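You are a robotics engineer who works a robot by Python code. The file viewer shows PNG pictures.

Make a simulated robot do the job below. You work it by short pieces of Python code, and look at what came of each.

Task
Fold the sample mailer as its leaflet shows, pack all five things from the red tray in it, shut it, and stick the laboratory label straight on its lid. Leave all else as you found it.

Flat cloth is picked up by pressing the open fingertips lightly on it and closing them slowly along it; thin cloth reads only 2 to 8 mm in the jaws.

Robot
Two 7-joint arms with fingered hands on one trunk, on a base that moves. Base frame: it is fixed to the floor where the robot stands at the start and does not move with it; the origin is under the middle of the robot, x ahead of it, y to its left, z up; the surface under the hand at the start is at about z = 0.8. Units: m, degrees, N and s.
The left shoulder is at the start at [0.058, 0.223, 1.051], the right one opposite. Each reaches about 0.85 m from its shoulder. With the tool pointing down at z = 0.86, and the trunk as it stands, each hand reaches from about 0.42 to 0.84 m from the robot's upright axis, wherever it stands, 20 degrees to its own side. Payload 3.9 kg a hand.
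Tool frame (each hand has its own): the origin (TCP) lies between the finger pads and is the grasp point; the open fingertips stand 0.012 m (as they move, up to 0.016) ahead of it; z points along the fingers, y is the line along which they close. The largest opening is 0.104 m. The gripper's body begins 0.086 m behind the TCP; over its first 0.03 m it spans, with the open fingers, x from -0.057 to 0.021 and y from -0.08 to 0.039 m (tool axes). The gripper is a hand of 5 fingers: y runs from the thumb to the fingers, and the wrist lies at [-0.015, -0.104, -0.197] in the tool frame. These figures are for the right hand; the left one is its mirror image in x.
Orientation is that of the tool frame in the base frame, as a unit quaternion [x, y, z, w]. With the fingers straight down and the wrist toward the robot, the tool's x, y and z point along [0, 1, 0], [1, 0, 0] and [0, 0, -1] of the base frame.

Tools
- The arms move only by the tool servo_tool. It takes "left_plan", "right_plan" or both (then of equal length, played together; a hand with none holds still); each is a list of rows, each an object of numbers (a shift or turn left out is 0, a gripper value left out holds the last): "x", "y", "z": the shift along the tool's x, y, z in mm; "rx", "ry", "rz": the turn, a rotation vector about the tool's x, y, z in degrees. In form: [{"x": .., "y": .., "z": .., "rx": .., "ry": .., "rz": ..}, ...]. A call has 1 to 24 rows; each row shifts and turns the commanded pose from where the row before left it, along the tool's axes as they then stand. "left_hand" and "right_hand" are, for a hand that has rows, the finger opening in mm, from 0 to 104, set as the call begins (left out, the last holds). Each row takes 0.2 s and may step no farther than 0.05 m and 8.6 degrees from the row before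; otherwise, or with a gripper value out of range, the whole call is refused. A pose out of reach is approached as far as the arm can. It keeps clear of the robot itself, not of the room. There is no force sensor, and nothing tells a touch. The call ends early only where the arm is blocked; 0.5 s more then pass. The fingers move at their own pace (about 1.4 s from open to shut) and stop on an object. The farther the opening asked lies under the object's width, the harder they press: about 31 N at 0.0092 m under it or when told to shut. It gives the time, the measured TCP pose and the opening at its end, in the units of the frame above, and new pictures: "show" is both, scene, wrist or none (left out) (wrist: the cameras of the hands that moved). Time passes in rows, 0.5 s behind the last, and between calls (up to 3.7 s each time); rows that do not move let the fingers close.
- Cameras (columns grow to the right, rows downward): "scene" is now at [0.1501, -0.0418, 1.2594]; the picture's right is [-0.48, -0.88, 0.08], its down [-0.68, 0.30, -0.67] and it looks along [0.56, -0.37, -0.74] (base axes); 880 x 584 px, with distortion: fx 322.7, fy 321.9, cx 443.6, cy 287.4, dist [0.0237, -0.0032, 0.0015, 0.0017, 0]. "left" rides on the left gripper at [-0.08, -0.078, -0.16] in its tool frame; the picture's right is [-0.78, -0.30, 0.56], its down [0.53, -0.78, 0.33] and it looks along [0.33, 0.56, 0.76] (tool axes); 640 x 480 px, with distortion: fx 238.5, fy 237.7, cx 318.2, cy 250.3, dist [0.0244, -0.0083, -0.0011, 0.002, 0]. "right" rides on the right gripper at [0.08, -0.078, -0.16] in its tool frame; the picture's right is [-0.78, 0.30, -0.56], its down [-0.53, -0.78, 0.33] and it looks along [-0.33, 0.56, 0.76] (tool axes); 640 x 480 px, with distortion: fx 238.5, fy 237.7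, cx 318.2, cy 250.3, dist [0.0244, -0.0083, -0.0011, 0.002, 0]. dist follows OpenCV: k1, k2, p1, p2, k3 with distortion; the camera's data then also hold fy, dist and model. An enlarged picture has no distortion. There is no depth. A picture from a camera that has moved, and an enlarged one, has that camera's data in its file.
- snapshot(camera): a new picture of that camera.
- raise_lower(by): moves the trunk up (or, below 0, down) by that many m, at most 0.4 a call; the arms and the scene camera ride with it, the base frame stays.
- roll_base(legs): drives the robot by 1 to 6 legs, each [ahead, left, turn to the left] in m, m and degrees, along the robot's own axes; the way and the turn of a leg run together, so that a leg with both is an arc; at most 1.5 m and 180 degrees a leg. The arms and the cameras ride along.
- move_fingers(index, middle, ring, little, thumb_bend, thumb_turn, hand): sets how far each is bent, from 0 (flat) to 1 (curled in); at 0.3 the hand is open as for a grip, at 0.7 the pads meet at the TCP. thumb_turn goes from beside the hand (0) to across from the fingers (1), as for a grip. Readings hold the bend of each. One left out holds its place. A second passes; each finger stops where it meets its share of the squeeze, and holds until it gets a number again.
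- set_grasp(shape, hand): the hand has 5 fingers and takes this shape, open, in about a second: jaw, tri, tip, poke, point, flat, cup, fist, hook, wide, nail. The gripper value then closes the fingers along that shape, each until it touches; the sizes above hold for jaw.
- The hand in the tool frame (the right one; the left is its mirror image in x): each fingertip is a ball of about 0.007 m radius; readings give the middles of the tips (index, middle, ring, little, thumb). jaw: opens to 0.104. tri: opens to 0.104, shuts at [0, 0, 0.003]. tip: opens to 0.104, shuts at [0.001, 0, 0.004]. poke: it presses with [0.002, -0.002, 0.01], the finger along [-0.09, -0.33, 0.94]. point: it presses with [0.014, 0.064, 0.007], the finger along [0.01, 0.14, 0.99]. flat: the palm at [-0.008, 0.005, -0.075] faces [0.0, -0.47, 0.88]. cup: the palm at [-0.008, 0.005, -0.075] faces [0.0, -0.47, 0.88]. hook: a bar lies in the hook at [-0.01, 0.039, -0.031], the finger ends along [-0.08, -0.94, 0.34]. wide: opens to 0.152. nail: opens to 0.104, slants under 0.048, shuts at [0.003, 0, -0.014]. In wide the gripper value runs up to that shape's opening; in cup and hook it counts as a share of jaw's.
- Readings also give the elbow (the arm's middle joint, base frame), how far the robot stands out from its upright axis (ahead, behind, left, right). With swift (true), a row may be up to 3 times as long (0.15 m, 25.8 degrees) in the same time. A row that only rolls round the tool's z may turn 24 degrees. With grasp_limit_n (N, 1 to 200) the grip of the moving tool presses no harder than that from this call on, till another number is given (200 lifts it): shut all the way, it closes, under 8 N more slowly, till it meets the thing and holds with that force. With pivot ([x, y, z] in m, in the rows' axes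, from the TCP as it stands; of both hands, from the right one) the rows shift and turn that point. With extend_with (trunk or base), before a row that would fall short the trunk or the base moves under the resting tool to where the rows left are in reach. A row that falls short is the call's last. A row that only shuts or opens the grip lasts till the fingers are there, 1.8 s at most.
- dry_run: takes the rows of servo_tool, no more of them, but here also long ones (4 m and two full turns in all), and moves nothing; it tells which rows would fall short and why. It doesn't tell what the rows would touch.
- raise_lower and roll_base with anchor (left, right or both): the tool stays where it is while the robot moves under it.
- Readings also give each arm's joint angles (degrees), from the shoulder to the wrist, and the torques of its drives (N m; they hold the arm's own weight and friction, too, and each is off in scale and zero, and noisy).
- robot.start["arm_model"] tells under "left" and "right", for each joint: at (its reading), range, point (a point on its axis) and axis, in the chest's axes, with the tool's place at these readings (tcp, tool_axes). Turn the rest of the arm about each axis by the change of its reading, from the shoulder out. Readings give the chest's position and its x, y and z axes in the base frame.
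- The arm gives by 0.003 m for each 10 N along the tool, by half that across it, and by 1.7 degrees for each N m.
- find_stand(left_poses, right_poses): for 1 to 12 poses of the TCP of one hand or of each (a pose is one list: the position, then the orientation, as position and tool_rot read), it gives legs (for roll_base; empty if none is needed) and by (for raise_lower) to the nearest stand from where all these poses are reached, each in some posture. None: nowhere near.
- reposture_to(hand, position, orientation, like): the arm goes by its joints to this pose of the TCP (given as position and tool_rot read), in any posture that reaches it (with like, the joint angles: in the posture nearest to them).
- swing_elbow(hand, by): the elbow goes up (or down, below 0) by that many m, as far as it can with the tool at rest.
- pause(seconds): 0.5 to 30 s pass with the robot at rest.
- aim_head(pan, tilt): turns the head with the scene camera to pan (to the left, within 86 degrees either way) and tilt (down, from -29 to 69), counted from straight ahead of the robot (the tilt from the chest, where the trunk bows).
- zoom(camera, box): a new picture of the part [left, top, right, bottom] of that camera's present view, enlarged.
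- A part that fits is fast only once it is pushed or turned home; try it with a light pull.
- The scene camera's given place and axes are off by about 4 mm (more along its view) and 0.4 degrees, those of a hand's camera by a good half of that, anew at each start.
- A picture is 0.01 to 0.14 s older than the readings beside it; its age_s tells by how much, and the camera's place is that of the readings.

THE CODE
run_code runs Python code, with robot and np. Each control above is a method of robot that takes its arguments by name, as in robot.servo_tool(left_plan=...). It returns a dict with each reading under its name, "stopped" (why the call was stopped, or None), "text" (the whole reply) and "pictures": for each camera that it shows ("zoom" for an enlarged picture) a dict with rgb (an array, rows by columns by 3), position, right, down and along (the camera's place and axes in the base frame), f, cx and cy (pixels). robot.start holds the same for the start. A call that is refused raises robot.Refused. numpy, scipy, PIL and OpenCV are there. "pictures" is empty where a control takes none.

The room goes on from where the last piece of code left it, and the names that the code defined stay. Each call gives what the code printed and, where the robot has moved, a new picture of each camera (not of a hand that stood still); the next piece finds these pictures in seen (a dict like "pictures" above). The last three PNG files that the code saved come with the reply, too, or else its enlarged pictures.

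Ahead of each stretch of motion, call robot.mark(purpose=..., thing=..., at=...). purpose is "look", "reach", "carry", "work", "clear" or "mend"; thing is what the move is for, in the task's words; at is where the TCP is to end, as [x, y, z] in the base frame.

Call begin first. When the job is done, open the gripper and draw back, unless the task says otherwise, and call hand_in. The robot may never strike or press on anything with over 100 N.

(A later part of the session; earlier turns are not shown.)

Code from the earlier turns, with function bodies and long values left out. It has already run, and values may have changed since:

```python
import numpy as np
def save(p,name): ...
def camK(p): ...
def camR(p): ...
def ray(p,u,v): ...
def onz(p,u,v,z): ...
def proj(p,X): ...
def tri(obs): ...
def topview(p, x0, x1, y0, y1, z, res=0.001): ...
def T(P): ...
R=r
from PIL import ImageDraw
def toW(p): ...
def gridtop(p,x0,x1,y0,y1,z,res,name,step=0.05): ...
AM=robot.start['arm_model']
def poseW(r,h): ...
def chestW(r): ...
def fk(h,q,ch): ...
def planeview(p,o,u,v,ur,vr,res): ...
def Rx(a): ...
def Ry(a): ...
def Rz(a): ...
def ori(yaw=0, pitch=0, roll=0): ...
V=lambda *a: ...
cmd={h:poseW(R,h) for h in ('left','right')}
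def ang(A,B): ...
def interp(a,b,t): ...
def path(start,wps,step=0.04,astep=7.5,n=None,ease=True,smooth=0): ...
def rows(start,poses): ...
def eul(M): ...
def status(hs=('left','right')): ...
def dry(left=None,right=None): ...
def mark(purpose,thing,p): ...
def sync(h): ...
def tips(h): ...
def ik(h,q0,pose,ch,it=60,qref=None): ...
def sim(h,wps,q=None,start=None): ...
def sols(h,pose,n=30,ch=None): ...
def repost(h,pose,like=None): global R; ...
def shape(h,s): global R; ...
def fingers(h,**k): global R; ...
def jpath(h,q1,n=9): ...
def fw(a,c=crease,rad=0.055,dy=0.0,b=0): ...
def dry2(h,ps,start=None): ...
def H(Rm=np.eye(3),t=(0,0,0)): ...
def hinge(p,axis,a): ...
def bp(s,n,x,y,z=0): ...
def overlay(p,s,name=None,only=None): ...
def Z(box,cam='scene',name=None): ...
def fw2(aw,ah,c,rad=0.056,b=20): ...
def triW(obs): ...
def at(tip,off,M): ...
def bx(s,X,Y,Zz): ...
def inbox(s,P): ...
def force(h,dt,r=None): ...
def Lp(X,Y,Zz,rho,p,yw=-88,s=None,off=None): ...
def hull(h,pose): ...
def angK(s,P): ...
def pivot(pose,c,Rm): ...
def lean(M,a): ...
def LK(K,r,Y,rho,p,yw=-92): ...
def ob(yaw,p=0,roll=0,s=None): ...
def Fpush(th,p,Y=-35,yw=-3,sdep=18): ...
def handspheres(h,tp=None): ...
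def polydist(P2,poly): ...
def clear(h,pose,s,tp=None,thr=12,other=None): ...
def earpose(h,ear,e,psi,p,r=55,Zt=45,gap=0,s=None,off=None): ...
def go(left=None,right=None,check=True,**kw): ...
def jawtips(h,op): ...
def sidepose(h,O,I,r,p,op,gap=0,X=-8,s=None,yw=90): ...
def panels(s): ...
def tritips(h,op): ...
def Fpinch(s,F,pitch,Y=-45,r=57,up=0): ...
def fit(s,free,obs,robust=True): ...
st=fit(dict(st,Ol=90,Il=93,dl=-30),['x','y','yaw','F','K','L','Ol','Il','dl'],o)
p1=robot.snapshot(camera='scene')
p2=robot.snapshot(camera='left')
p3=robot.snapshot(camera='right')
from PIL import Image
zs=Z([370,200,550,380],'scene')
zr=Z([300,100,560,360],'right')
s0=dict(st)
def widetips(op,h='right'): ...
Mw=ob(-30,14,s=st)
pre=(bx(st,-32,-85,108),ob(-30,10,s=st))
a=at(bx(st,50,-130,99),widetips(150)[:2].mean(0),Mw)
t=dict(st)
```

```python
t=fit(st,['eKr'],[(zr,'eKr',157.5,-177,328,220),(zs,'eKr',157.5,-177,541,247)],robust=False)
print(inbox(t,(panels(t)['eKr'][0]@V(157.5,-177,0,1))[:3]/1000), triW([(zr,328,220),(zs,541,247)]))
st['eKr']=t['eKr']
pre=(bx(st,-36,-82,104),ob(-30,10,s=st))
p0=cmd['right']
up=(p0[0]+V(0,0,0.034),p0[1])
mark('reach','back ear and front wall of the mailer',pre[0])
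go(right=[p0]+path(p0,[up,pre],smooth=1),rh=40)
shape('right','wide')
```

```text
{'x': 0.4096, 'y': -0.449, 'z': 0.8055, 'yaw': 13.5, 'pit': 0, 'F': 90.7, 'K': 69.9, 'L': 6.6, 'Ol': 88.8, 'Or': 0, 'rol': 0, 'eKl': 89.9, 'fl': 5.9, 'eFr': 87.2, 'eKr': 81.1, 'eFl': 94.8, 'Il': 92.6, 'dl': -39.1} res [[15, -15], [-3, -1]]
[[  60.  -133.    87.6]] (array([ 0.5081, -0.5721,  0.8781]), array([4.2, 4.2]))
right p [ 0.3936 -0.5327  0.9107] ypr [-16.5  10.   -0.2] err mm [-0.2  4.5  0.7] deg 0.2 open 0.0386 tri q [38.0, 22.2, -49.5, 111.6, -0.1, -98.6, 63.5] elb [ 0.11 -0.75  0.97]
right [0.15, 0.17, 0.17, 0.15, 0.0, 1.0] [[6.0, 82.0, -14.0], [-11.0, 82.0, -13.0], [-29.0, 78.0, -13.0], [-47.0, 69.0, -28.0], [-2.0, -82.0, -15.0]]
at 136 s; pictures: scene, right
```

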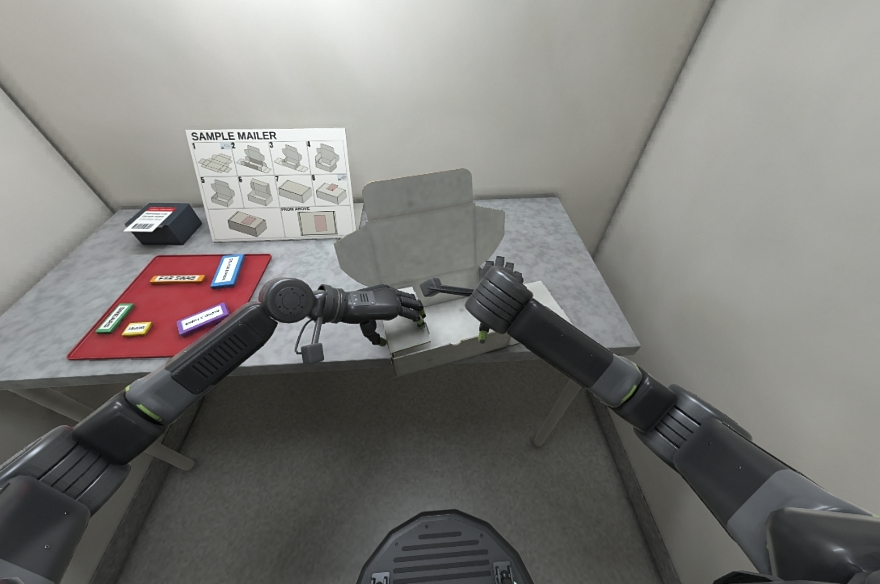

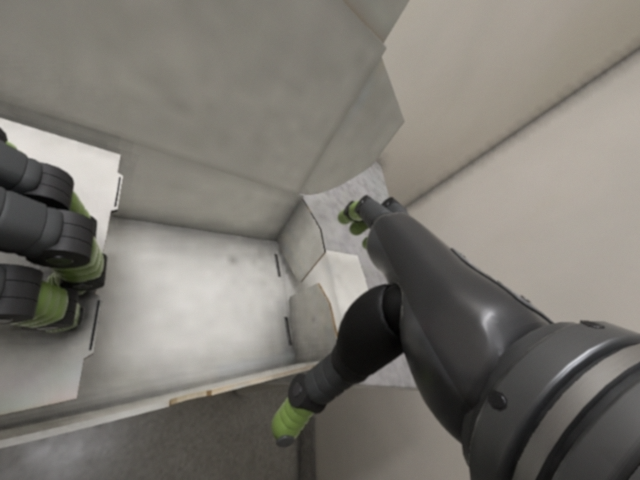

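```python
R=robot.snapshot(camera='right');pr=R['pictures']['right'] 
zr=Z([240,170,420,390],'right')
t=dict(st);t['F']=79
overlay(zr,t,'o2.png',only=['K','L','eKr','eFr','base','fr','F','slotr0','slotr1'])
save(zr,'o3.png');print(zr['rgb'].shape)
print([k for k in R])
```

```text
(480, 640, 3)
['stopped', 'text', 'taken', 'pictures']
at 136 s; pictures: o2.png, o3.png
```

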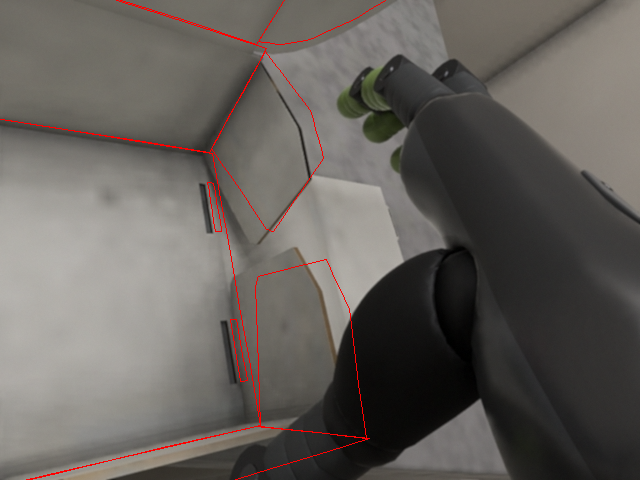

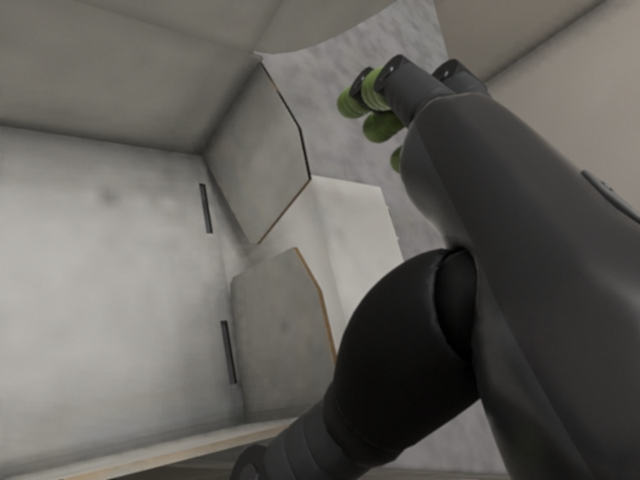

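```python
R=robot.pause(seconds=0.5)
obs=[(zr,'base',59.8,-121.8,202,184),(zr,'base',26.8,-121.8,209,233),(zr,'base',-26.8,-121.8,224,320),(zr,'base',-59.8,-121.8,233,383),
(zr,'eKr',160.5,-125,260,62),(zr,'eKr',157.5,-177,301,130),(zr,'eKr',145,-201.5,311,177),(zr,'eKr',89,-201.5,258,244),
(zr,'eFr',-145,-201.5,297,248),(zr,'eFr',-157.5,-177,321,290),(zr,'eFr',-89,-201.5,233,278)]
sr=fit(t,['x','y','yaw','K','F','eKr','eFr'],obs)
overlay(pr,sr,'o1.png')
print(inbox(sr,(panels(sr)['eKr'][0]@V(157.5,-177,0,1))[:3]/1000))
print(inbox(sr,tips('right')));print(R['right_bend'],R['right_fingertips'])
im=Image.fromarray(zr['rgb']);d=ImageDraw.Draw(im)
for u in proj(toW(zr),tips('right')): d.ellipse([u[0]-3,u[1]-3,u[0]+3,u[1]+3],outline=(255,0,0))
im.save('o2.png');status()
```

```text
{'x': 0.4073, 'y': -0.4427, 'z': 0.8055, 'yaw': 13.7, 'pit': 0, 'F': 86.8, 'K': 76.9, 'L': 6.6, 'Ol': 88.8, 'Or': 0, 'rol': 0, 'eKl': 89.9, 'fl': 5.9, 'eFr': 89.2, 'eKr': 80.8, 'eFl': 94.8, 'Il': 92.6, 'dl': -39.1} res [[-1, -2], [0, -2], [0, 1], [1, 1], [1, -3], [1, -1], [0, 3], [-1, -1], [-2, 0], [1, 1], [1, 1]]
[[  49.5 -133.3   84.2]]
[[  36.5 -118.2  132.2]
 [  28.5 -133.6  132. ]
 [  20.5 -149.   135.7]
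 [   3.2 -159.7  157.1]
 [-107.6  -41.9  105.4]]
[0.15, 0.16, 0.13, 0.0, 0.0, 1.0] [[0.0064, 0.0822, -0.0135], [-0.0109, 0.083, -0.0131], [-0.0283, 0.0845, -0.0165], [-0.0463, 0.0787, -0.0392], [0.0, -0.0829, -0.0153]]
left p [ 0.3543 -0.3573  0.8877] ypr [-74.6  19.8   0.6] err mm [ 4.3 -3.1 10.6] deg 1.9 open 0.0682 jaw q [40.3, 38.4, -49.9, 97.9, 87.5, -49.9, -42.8] elb [ 0.09 -0.    1.01]
right p [ 0.3935 -0.5328  0.9107] ypr [-16.5  10.   -0.2] err mm [-0.2  4.3  0.7] deg 0.2 open 0.1515 wide q [38.0, 22.2, -49.5, 111.6, -0.1, -98.6, 63.5] elb [ 0.11 -0.75  0.97]
at 137 s; pictures: scene, o1.png, o2.png
```

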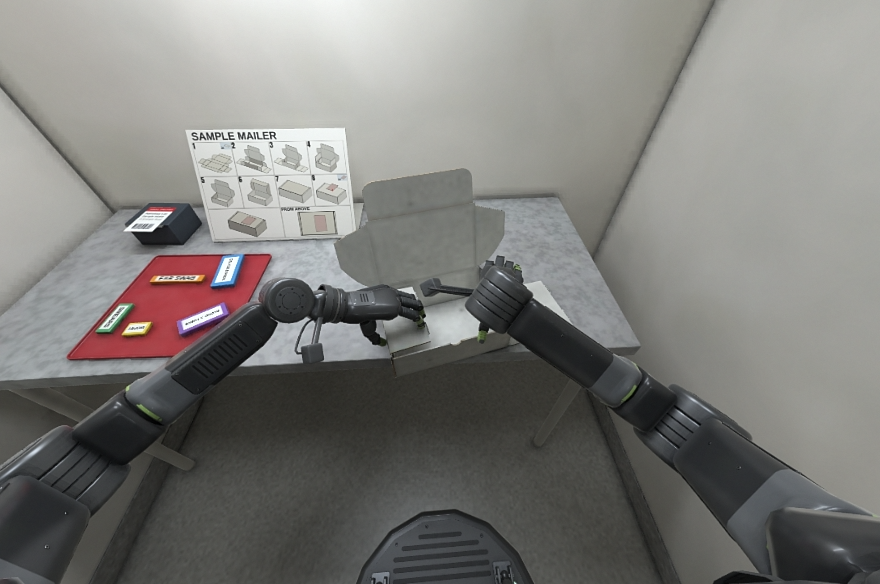

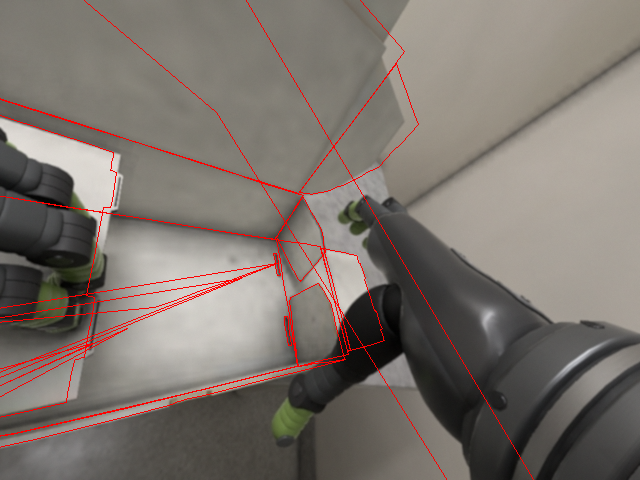

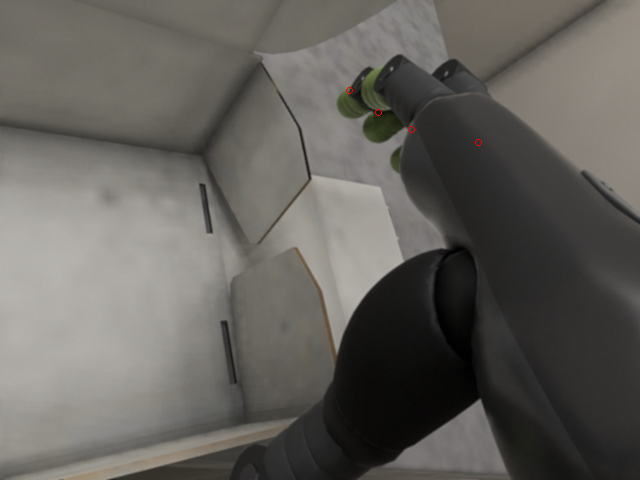

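```python
sr['L']=0;sr['dl']=0
WT=np.array(R['right_fingertips']);gro=WT[:2].mean(0)
Mw=ob(-26,6,s=sr);bias=V(0,-0.003,0)
a=at(bx(sr,44,-132,87),gro,Mw);a1=(a[0]+Rz(sr['yaw'])@V(-0.004,0,0.016),Mw)
print(inbox(sr,a[0]+WT@Mw.T));print(clear('right',a1,sr,WT),'|',clear('right',a,sr,WT))
a=(a[0]+bias,Mw);a1=(a1[0]+bias,Mw)
Lprop=cmd['left'];Le=(Lprop[0]+V(0,0,0.011),Lprop[1])
mark('reach','back ear and front wall of the mailer',a[0])
pr_=path(cmd['right'],[a1,a],step=0.012,n=6)
go(right=pr_,left=[Lprop]*3+path(Lprop,[Le],n=3))
print(inbox(sr,tips('right')),R['right_bend'])
zr=Z([240,150,440,390],'right','o2.png')
```

```text
[[  47.4 -124.    87.2]
 [  40.6 -140.    86.8]
 [  34.  -156.1   90.4]
 [  18.8 -168.7  112.4]
 [-103.1  -57.7   71.7]]
 | F:th 2, eKr:mid -1
left p [ 0.3535 -0.358   0.8915] ypr [-74.3  18.5   0.3] err mm [ 3.5 -3.8  3.4] deg 0.7 open 0.067 jaw q [41.4, 38.3, -50.4, 98.5, 86.2, -51.2, -40.3] elb [ 0.09 -0.    1.02]
right p [ 0.4006 -0.5425  0.8706] ypr [-12.4   5.8  -0.2] err mm [-2.3  1.7 -0.5] deg 0.3 open 0.1515 wide q [35.7, 24.2, -48.0, 106.9, 4.6, -90.4, 60.2] elb [ 0.1  -0.76  0.97]
[[  44.9 -124.9   86.4]
 [  38.  -140.8   86.1]
 [  31.4 -156.9   89.7]
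 [  16.2 -169.5  111.7]
 [-105.6  -58.3   71.4]] [0.15, 0.16, 0.13, 0.0, 0.0, 1.0]
at 139 s; pictures: scene, right, left, o2.png
```

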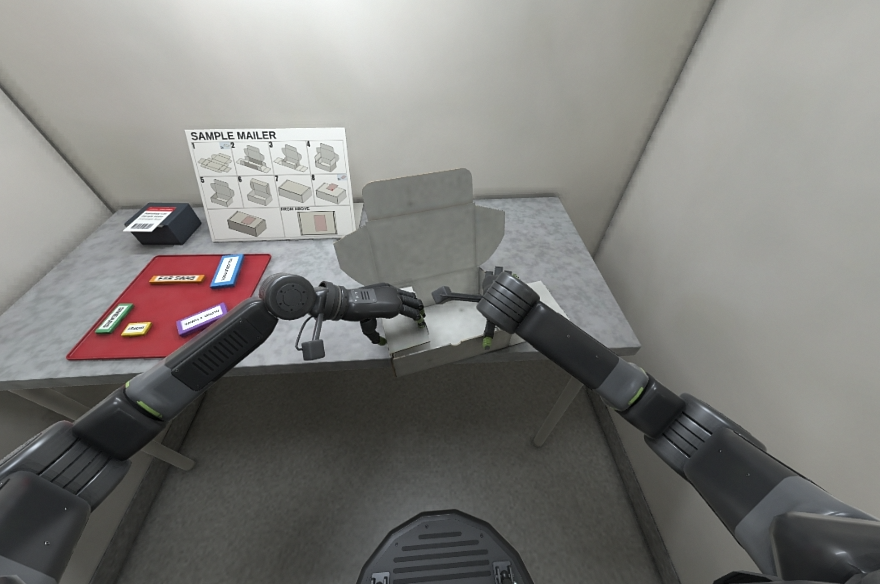

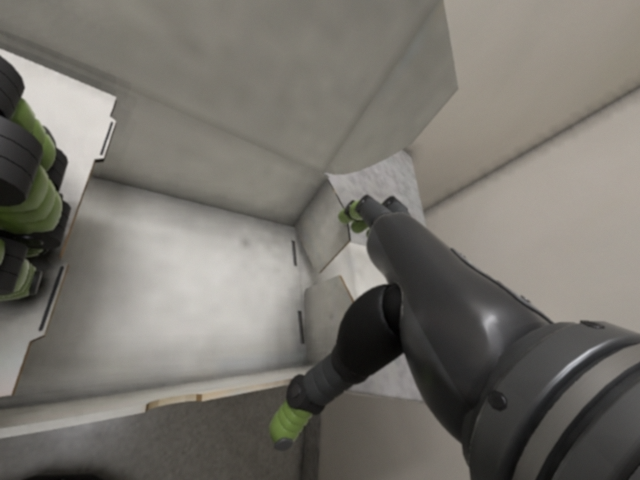

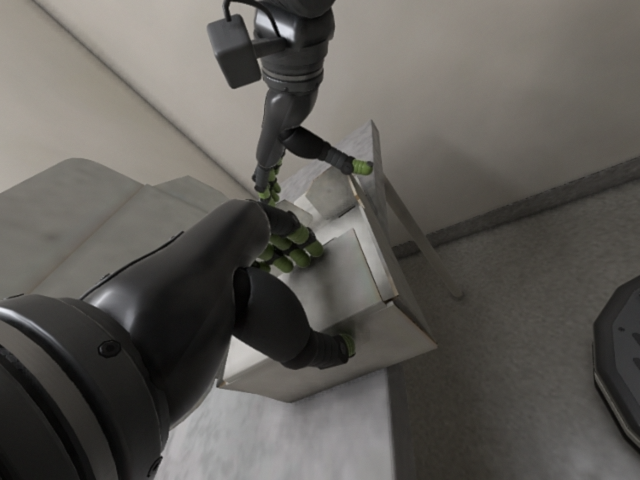

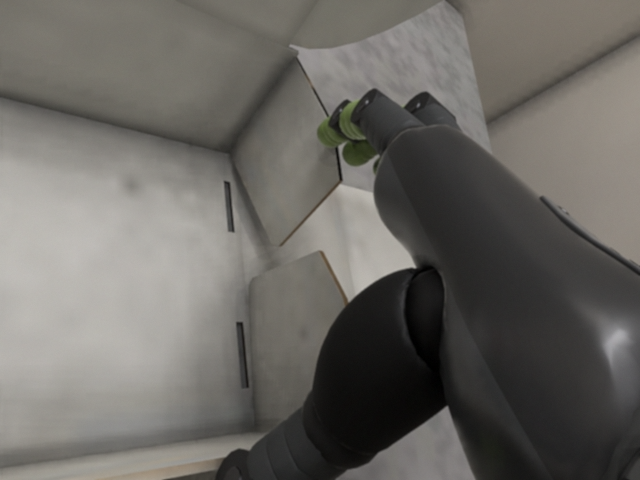

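```python
b=at(bx(sr,26,-131.5,73.5),V(-0.0022,0.071,-0.0028),Mw);b=(b[0]+V(0.0015,-0.0015,0),Mw)
print(np.round((b[0]-cmd['right'][0])*1000,1))
mark('work','back wall of the mailer',b[0])
go(right=path(cmd['right'],[b],n=2,ease=False)+[b],rh=128,grasp_limit_n=8)
print(inbox(sr,tips('right')),R['right_bend'],R['right_fingertips'])
zr=Z([240,150,440,390],'right','o2.png')
```

```text
[-5.9 -4.5 -1.8]
right p [ 0.3969 -0.5469  0.8677] ypr [-12.6   6.   -0.1] err mm [-0.1  1.7 -1.6] deg 0.3 open 0.1388 wide q [34.7, 25.2, -47.9, 108.1, 4.4, -90.3, 60.4] elb [ 0.09 -0.76  0.97]
[[  34.3 -125.6   78.7]
 [  28.1 -142.5   77.4]
 [  17.4 -154.9   77.4]
 [   6.1 -166.6   98.1]
 [ -99.8  -66.7   59.2]] [0.21, 0.2, 0.21, 0.12, 0.03, 1.0] [[0.0065, 0.0752, -0.0092], [-0.0114, 0.077, -0.0077], [-0.0272, 0.0729, -0.0081], [-0.0428, 0.0701, -0.0292], [0.0, -0.0724, -0.0051]]
at 141 s; pictures: scene, right, left, o2.png
```

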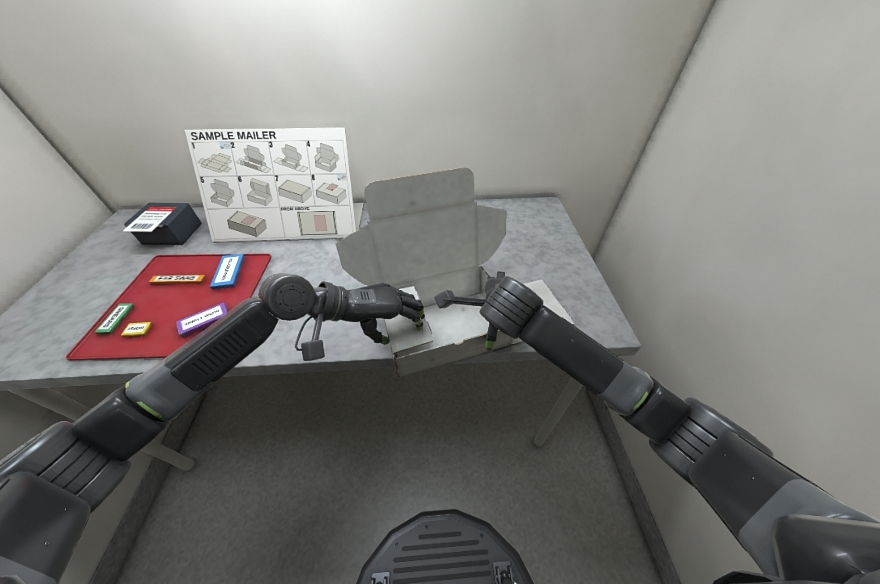

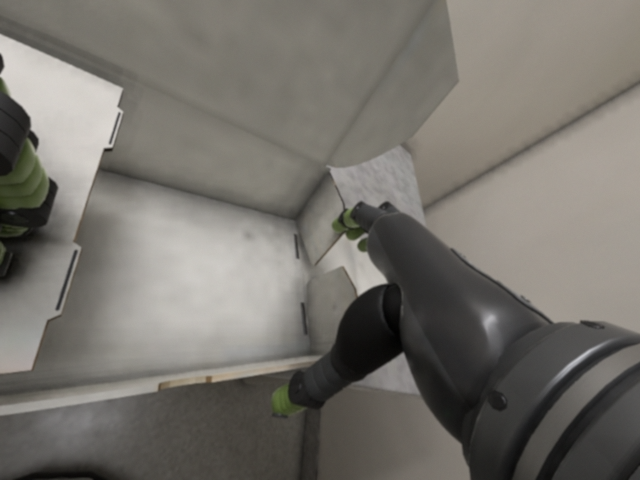

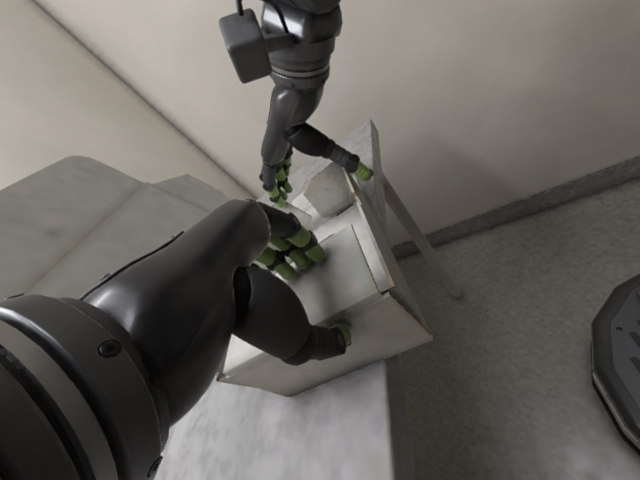

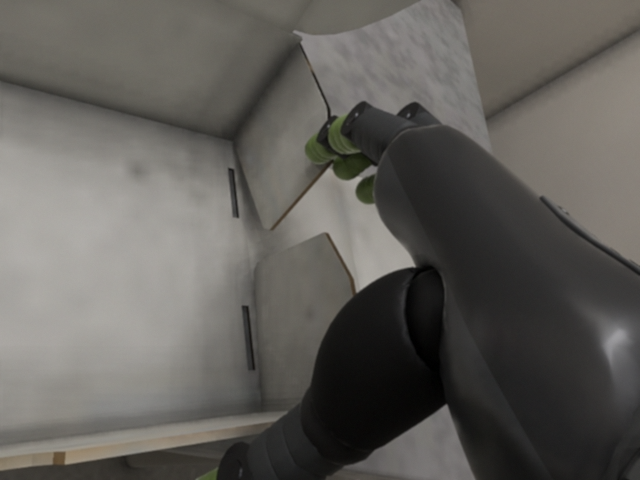

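```python
status();print(R['left_bend'],R['left_fingertips'])
zr=Z([260,150,420,350],'right','o2.png')
zs=Z([320,160,560,390],'scene','o1.png')
zl=Z([190,110,450,410],'left','o3.png')
```

```text
left p [ 0.3539 -0.357   0.89  ] ypr [-74.3  18.4   0.2] err mm [ 3.9 -2.8  1.9] deg 0.5 open 0.0586 jaw q [41.3, 38.4, -50.3, 98.4, 86.3, -51.3, -40.4] elb [ 0.09 -0.    1.02]
right p [ 0.3969 -0.5469  0.8677] ypr [-12.6   6.   -0.1] err mm [-0.1  1.7 -1.6] deg 0.3 open 0.1388 wide q [34.7, 25.2, -47.9, 108.1, 4.4, -90.3, 60.4] elb [ 0.09 -0.76  0.97]
[0.47, 0.46, 0.48, 0.49, 0.48, 1.0] [[-0.0049, 0.0357, 0.0045], [0.0108, 0.0391, 0.0042], [0.0273, 0.0357, 0.0013], [0.0421, 0.0372, -0.012], [0.0006, -0.0344, 0.003]]
at 141 s; pictures: o2.png, o1.png, o3.png
```

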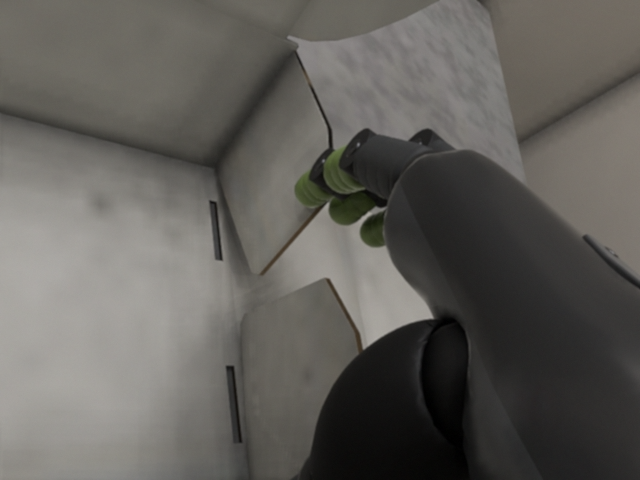

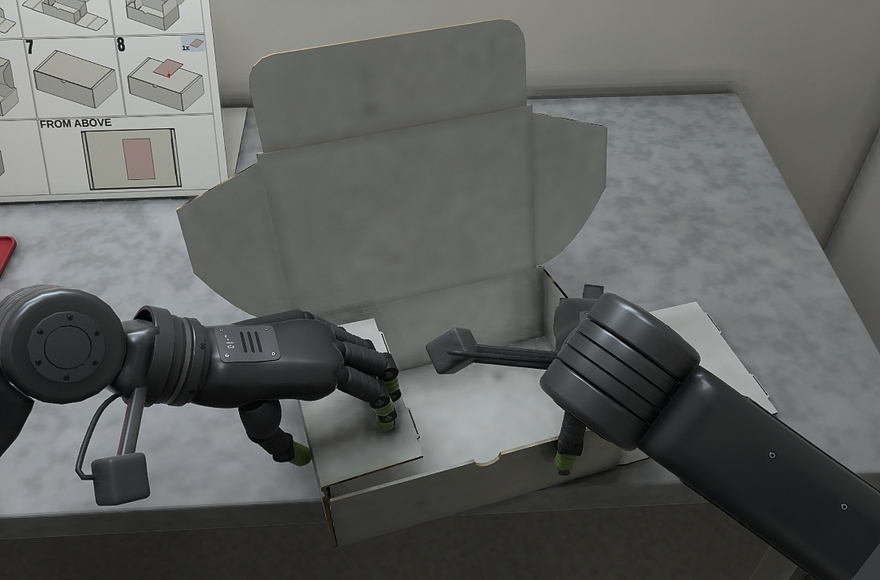

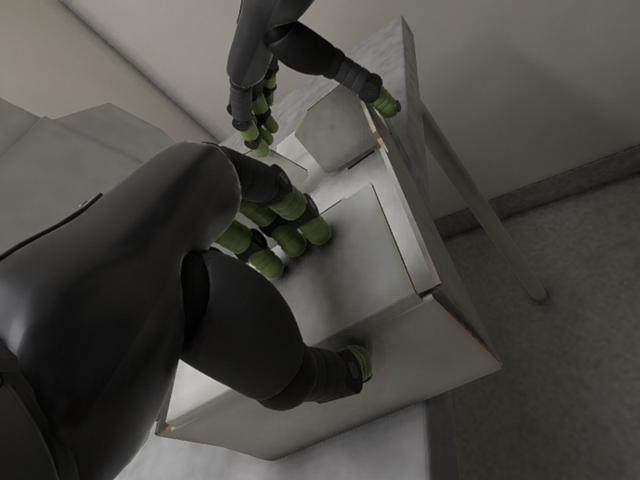

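```python
obs=[(zr,'base',59.8,-121.8,213,202),(zr,'base',26.8,-121.8,219,260),(zr,'base',-26.8,-121.8,230,366),(zr,'base',-59.8,-121.8,238,443),
(zr,'eKr',160.5,-125,296,51),(zr,'eKr',157.5,-177,330,131),(zr,'eKr',89,-201.5,262,275),
(zr,'eFr',-145,-201.5,329,279),(zr,'eFr',-157.5,-177,360,335),(zr,'eFr',-89,-201.5,245,316)]
sr=fit(sr,['x','y','yaw','K','F','eKr','eFr'],obs)
print(inbox(sr,tips('right')));print(inbox(sr,tips('left')))
A=panels(sr)['eKr'][0];print(np.round((np.linalg.inv(A)@np.c_[tips('right')*1000,np.ones(5)].T).T[:,:3]-V(82.5,-125,0),1))
overlay(zs,sr,'o1.png');overlay(zl,sr,'o3.png',only=['F','K','eFr','eKr','Ol','Il'])
```

```text
{'x': 0.4089, 'y': -0.4482, 'z': 0.8055, 'yaw': 14.0, 'pit': 0, 'F': 86.3, 'K': 77.6, 'L': 0, 'Ol': 88.8, 'Or': 0, 'rol': 0, 'eKl': 89.9, 'fl': 5.9, 'eFr': 90.0, 'eKr': 87.5, 'eFl': 94.8, 'Il': 92.6, 'dl': 0} res [[-1, -3], [-1, -2], [0, 1], [0, 2], [2, -6], [5, 0], [-1, 1], [-1, 0], [2, 0], [0, 0]]
[[  33.4 -120.1   78.7]
 [  27.2 -137.    77.4]
 [  16.4 -149.3   77.4]
 [   5.  -160.9   98.1]
 [-100.4  -60.5   59.2]]
[[-35.2  66.3  91. ]
 [-19.4  63.7  92.4]
 [ -3.1  68.3  94.1]
 [ 11.6  71.5 107.3]
 [-31.6 133.5  70.3]]
[[  66.8  -64.7    7.7]
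 [  64.2  -71.2   -8.9]
 [  61.9  -82.3  -20.7]
 [  79.7  -98.4  -31.7]
 [  19.  -188.5   72.8]]
at 141 s; pictures: o1.png, o3.png
```

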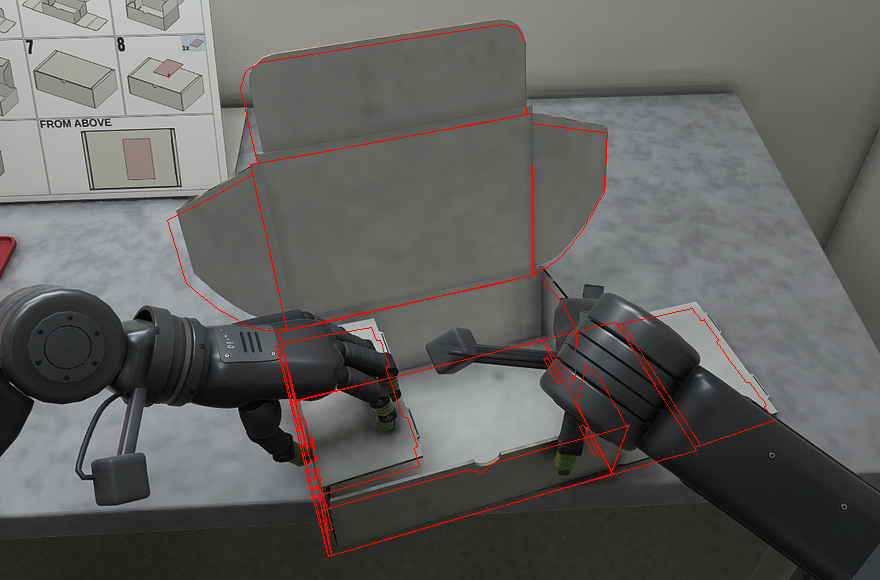

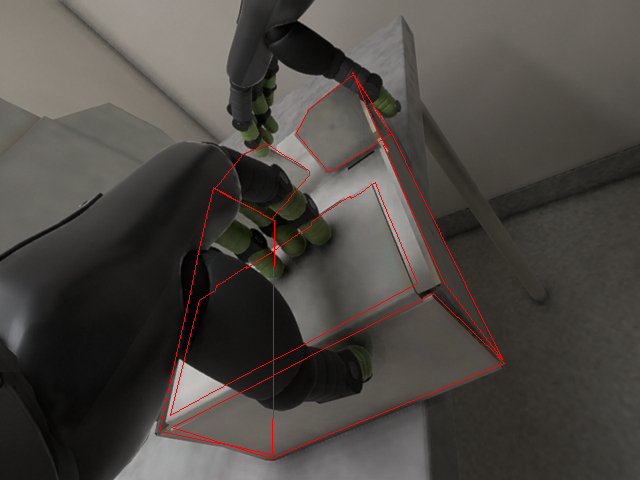

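```python
R0=R
R=robot.pause(seconds=0.5);status()
print(R['right_bend'],R['right_fingertips']);print(R['left_bend'],R['left_fingertips'])
print([k for k in R])
print(R['right_joint torques'] if 'right_joint torques' in R else '', R0.get('right_joint torques'))
zr=Z([305,180,385,260],'right','o2.png')
zl=Z([240,140,400,260],'left','o3.png')
```

```text
left p [ 0.3538 -0.357   0.8918] ypr [-74.5  18.5   0.2] err mm [ 3.8 -2.7  3.7] deg 0.6 open 0.0563 jaw q [41.4, 38.3, -50.3, 98.4, 86.3, -51.3, -40.4] elb [ 0.09 -0.    1.02]
right p [ 0.3967 -0.5471  0.8677] ypr [-12.6   5.9  -0.1] err mm [-0.2  1.6 -1.6] deg 0.3 open 0.1296 wide q [34.7, 25.1, -47.9, 108.1, 4.4, -90.3, 60.5] elb [ 0.09 -0.76  0.97]
[0.22, 0.23, 0.22, 0.14, 0.0, 1.0] [[0.0061, 0.0732, -0.0065], [-0.0106, 0.0727, -0.0049], [-0.0269, 0.0722, -0.0068], [-0.0438, 0.0679, -0.0286], [-0.0004, -0.0699, -0.0051]]
[0.49, 0.47, 0.53, 0.54, 0.48, 1.0] [[-0.0066, 0.0328, 0.0039], [0.0107, 0.037, 0.0031], [0.0265, 0.0293, 0.001], [0.0418, 0.0304, -0.0111], [0.0, -0.0368, 0.0028]]
['stopped', 'text', 'clock', 'left_position', 'left_tool_rot', 'left_opening', 'left_shape', 'left_bend', 'left_fingertips', 'left_joint angles', 'left_joint torques', 'left_elbow', 'right_position', 'right_tool_rot', 'right_opening', 'right_shape', 'right_bend', 'right_fingertips', 'right_joint angles', 'right_joint torques', 'right_elbow', 'trunk travel left (down, up)', 'robot x, y, heading', 'stands out', 'chest position', 'chest axes', 'head pan, tilt', 'pictures']
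[13.04, 0.41, 3.53, 4.79, -0.94, 0.52, 0.13] [12.63, 0.54, 3.45, 4.7, -0.87, 0.51, 0.13]
at 141 s; pictures: scene, right, o2.png, o3.png
```

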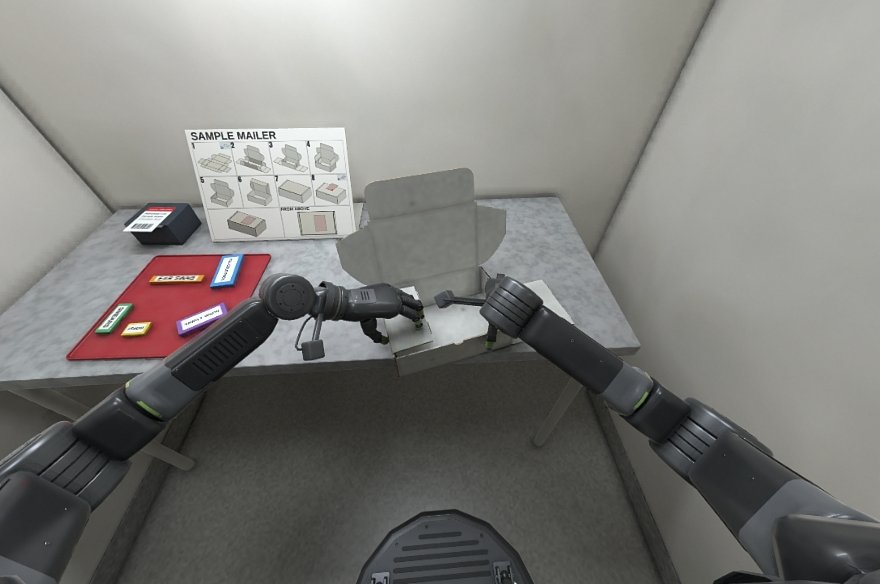

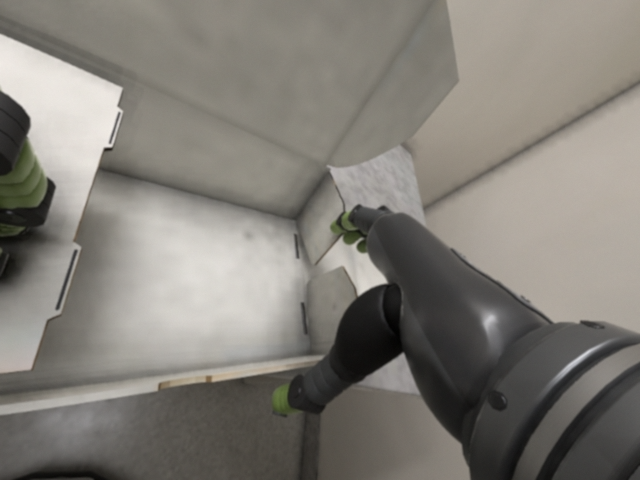

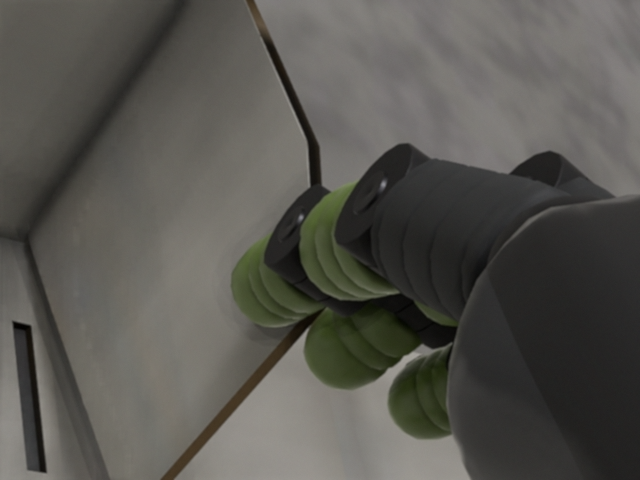

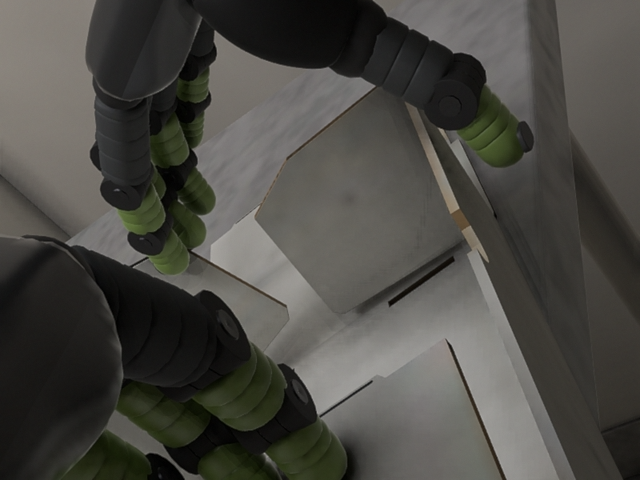

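```python
c=at(bx(sr,44,-128,76),V(-0.0022,0.080,-0.0112),Mw);c=(c[0]+V(0,-0.0016,0.001),Mw)
print(np.round((c[0]-cmd['right'][0])*1000,1))
mark('mend','back ear of the mailer',c[0])
go(right=[cmd['right']]+path(cmd['right'],[c],n=2,ease=False),rh=147,grasp_limit_n=12)
print(inbox(sr,tips('right')),R['right_bend'])
b0=R['right_bend']
fingers('right',middle=b0[1]+0.13)
print(inbox(sr,tips('right')))
zr=Z([290,165,400,265],'right','o2.png')
zl=Z([240,140,400,260],'left','o3.png')
```

```text
[ 9.5  4.2 -5.8]
right p [ 0.4034 -0.5428  0.8642] ypr [-12.3   5.9  -0.1] err mm [-3.   1.7  0.7] deg 0.1 open 0.1462 wide q [35.4, 24.0, -48.1, 105.6, 4.3, -89.0, 60.1] elb [ 0.1  -0.75  0.96]
[[  44.2 -119.3   77.4]
 [  38.  -136.    77.1]
 [  30.4 -149.3   80.9]
 [  15.5 -161.8  100.2]
 [-100.5  -54.7   62.4]] [0.16, 0.18, 0.15, 0.02, 0.0, 1.0]
right [0.17, 0.18, 0.15, 0.01, 0.0, 1.0] [[6.0, 79.0, -11.0], [-12.0, 80.0, -9.0], [-27.0, 80.0, -14.0], [-45.0, 76.0, -36.0], [-0.0, -81.0, -13.0]]
[[  44.7 -119.2   77.3]
 [  37.5 -135.6   75.5]
 [  30.9 -149.1   80.9]
 [  16.7 -162.3  101.9]
 [-101.6  -54.1   62.1]]
at 144 s; pictures: scene, right, o2.png, o3.png
```

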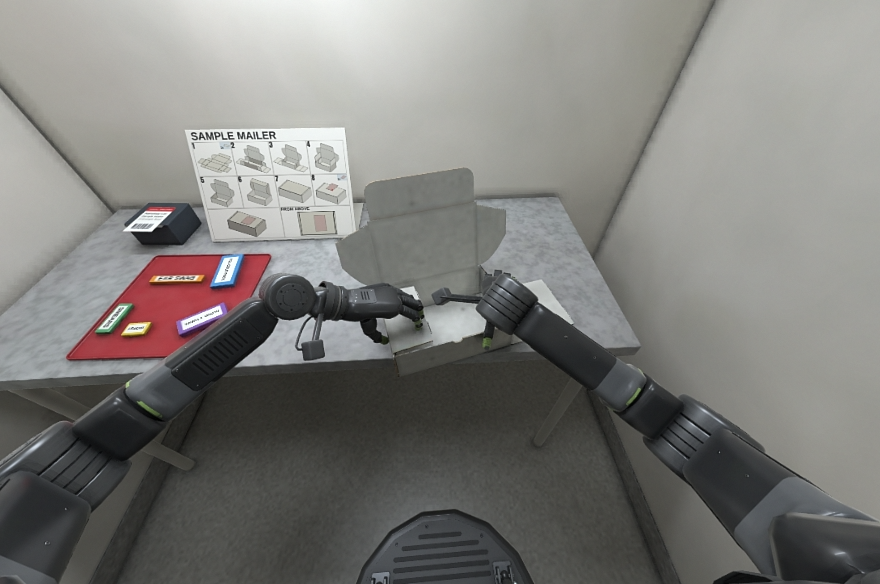

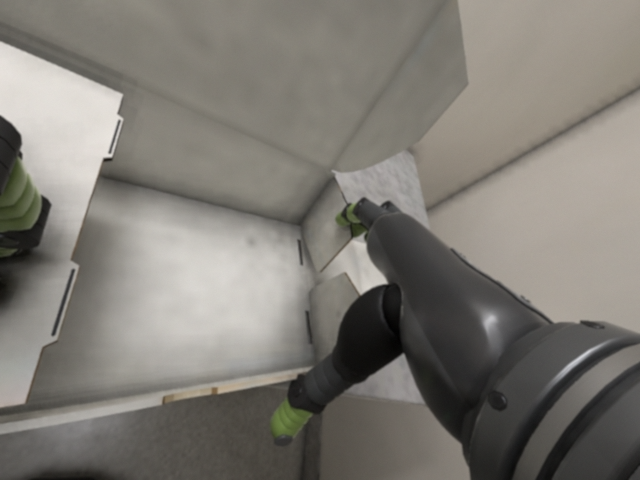

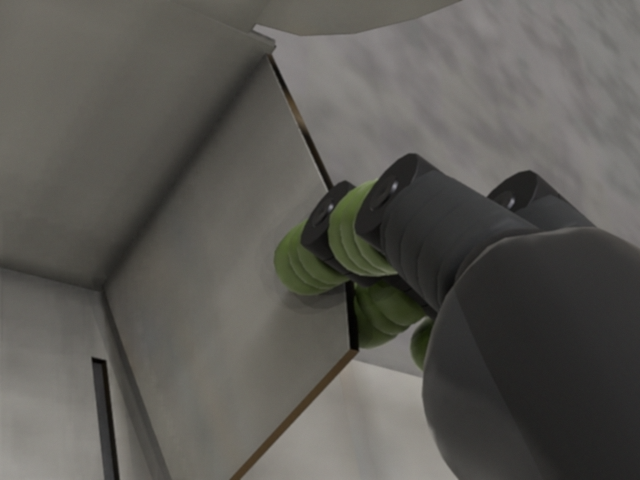

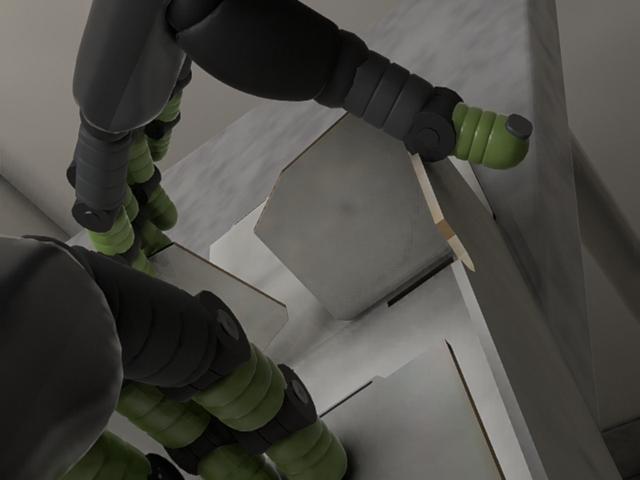

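```python
g0=cmd['right'][0]+Mw@V(-0.003,0.0795,-0.010)
Mw2=ob(-32,6,s=sr)
d=at(g0+Rz(sr['yaw'])@V(-0.016,0,-0.012),V(-0.003,0.0795,-0.010),Mw2)
mark('work','back wall of the mailer',d[0])
go(right=path(cmd['right'],[d],n=4))
print(inbox(sr,tips('right')),R['right_bend'],R['right_joint torques'])
zr=Z([260,150,420,350],'right','o2.png')
zl=Z([190,110,450,410],'left','o3.png')
```

```text
right p [ 0.3931 -0.5377  0.8508] ypr [-17.9   6.2  -0. ] err mm [-0.1  3.3 -0.7] deg 0.2 open 0.1464 fingers q [33.7, 22.3, -49.9, 105.6, -0.4, -92.4, 65.9] elb [ 0.1  -0.75  0.96]
[[ 3.400e+01 -1.178e+02  6.540e+01]
 [ 2.450e+01 -1.345e+02  6.300e+01]
 [ 1.550e+01 -1.472e+02  6.790e+01]
 [ 1.000e-01 -1.590e+02  8.890e+01]
 [-1.071e+02 -4.000e+01  4.970e+01]] [0.16, 0.17, 0.15, 0.01, 0.0, 1.0] [12.45, -0.07, 3.09, 4.74, -0.92, 0.17, 0.2]
at 145 s; pictures: scene, right, o2.png, o3.png
```

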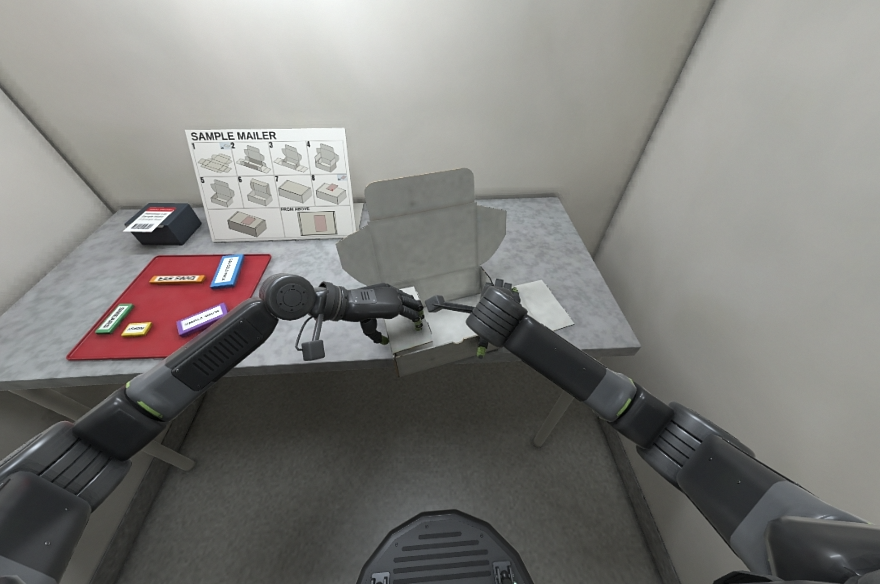

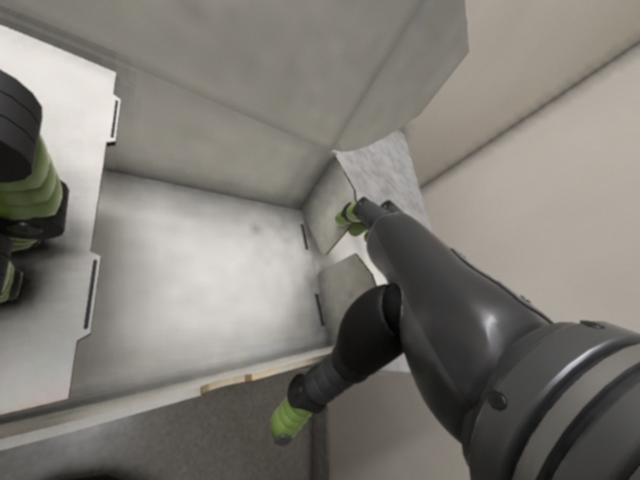

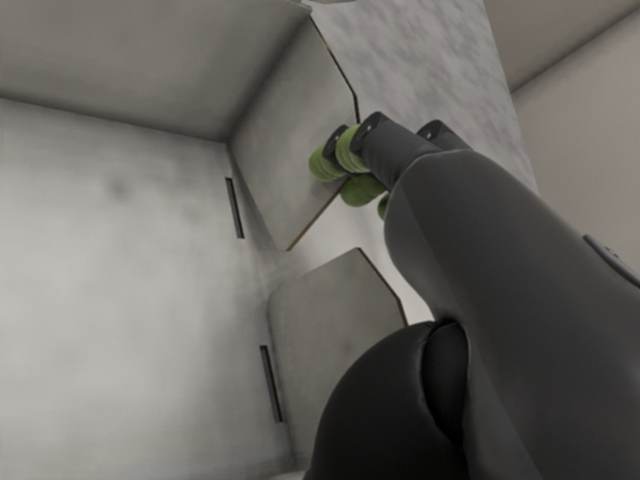

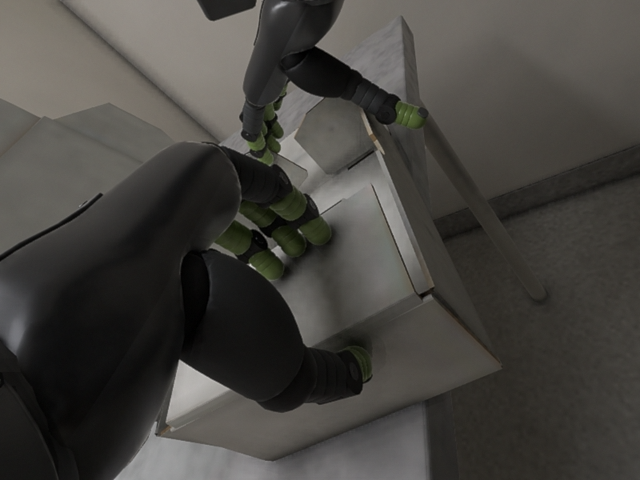

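```python
obs=[(zr,'base',59.8,-121.8,229,178),(zr,'base',26.8,-121.8,241,238),(zr,'base',-26.8,-121.8,263,346),(zr,'base',-59.8,-121.8,279,422),
(zr,'eKr',160.5,-125,311,16),(zr,'eKr',157.5,-177,356,96),(zr,'eKr',89,-201.5,288,251),
(zr,'eFr',-145,-201.5,359,248),(zr,'eFr',-157.5,-177,399,300),(zr,'eFr',-89,-201.5,270,296)]
sr=fit(sr,['x','y','yaw','K','F','eKr','eFr'],obs)
def Kpinch(s,K,a=55,h=58,lean0=8,dz=0,p=8):
    t=dict(s);t['K']=K
    A=panels(t)['eKr'][0];c=(A@V(82.5+h,-(125+a),0,1))[:3]/1000+V(0,0,dz)
    M=Rz(s['yaw'])@Ry(-(lean0+K-77.5))@ori(88,p)
    return at(c,V(0,0,0.003),M),t
k0,t0=Kpinch(sr,sr['K']);k1,t1=Kpinch(sr,91)
print(k0[1][:,2],inbox(sr,k0[0]),inbox(sr,k1[0]))
p0=cmd['right'];up=(p0[0]+Rz(sr['yaw'])@V(0.002,0,0.05),p0[1])
mid=(bx(sr,0,-118,122),ob(30,6,s=sr));ka=(k0[0]+Rz(sr['yaw'])@V(-0.006,0,0.045),k0[1])
sim('right',[up,mid,ka,k0,k1])
for ps,op in ((mid,90),(ka,45),(k0,45)): print(clear('right',ps,t0,jawtips('right',op),other=poseW(R,'left')))
print(clear('right',k1,t1,jawtips('right',2),other=poseW(R,'left')))
```

```text
{'x': 0.4098, 'y': -0.4485, 'z': 0.8055, 'yaw': 13.6, 'pit': 0, 'F': 88.7, 'K': 76.8, 'L': 0, 'Ol': 88.8, 'Or': 0, 'rol': 0, 'eKl': 89.9, 'fl': 5.9, 'eFr': 89.9, 'eKr': 88.7, 'eFl': 94.8, 'Il': 92.6, 'dl': 0} res [[-1, -1], [0, -1], [0, 1], [0, 1], [1, -5], [3, 0], [-1, 0], [-1, 1], [1, 0], [0, 0]]
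[ 0.09427703  0.16590874 -0.98162423] [[  41.8 -126.7   71.5]] [[  25.4 -126.7   59.3]]
[ 0.395 -0.54   0.901] [-18.   6.   0.] q [ 38  22 -47 109   3 -99  63] err 0 0 elb [ 0.11 -0.75  0.97] wr [ 0.27 -0.52  1.09]
[ 0.438 -0.563  0.928] [43.6  6.   0. ] q [ 49  39 -46  95  62 -62  -5] err 0 0 elb [ 0.12 -0.83  1.04] wr [ 0.36 -0.66  1.11]
[ 0.474 -0.563  0.922] [101.6   8.3  -7.3] q [ 65  23 -48  49  97 -86 -90] err 0 0 elb [ 0.2  -0.75  1.09] wr [ 0.49 -0.69  1.1 ]
[ 0.48  -0.562  0.877] [101.6   8.3  -7.3] q [ 64  20 -49  40  96 -84 -97] err 0 0 elb [ 0.2  -0.74  1.08] wr [ 0.5  -0.69  1.06]
[ 0.464 -0.566  0.865] [101.5   8.8 -21.5] q [ 52  30 -45  63  96 -71 -99] err 0 0 elb [ 0.15 -0.79  1.04] wr [ 0.44 -0.71  1.04]



eKr:ring -1
at 145 s; pictures: none, as the robot has not moved
```

```python
k0,t0=Kpinch(sr,77.5,lean0=13,p=5);k1,t1=Kpinch(sr,91,lean0=13,p=5)
ka=(k0[0]+Rz(sr['yaw'])@V(-0.008,0,0.036),ob(78,5,s=sr)@np.eye(3));ka=(ka[0],Rz(sr['yaw'])@Ry(-13)@ori(80,5))
mark('mend','back ear of the mailer',k0[0])
up=(p0[0]+Rz(sr['yaw'])@V(0.002,0,0.05),ob(-20,6,s=sr))
go(right=path(cmd['right'],[up],n=3,ease=False),quiet=True)
go(right=path(up,[mid,ka,k0],step=0.02,astep=8.2,smooth=1),rh=42)
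print(inbox(sr,tips('right')))
zr=Z([220,130,440,370],'right','o2.png')
```

```text
right p [ 0.4777 -0.5619  0.8768] ypr [101.3   5.5 -12.9] err mm [-1.4 -0.  -0.1] deg 0.2 open 0.0409 wide q [58.7, 24.5, -46.5, 53.7, 92.0, -78.8, -92.7] elb [ 0.18 -0.76  1.06]
[[  35.2  -97.4   69. ]
 [  51.5  -98.1   71.8]
 [  66.   -97.9   79.8]
 [  78.4  -97.2   94.1]
 [  39.8 -155.5   66. ]]
at 150 s; pictures: scene, right, o2.png
```

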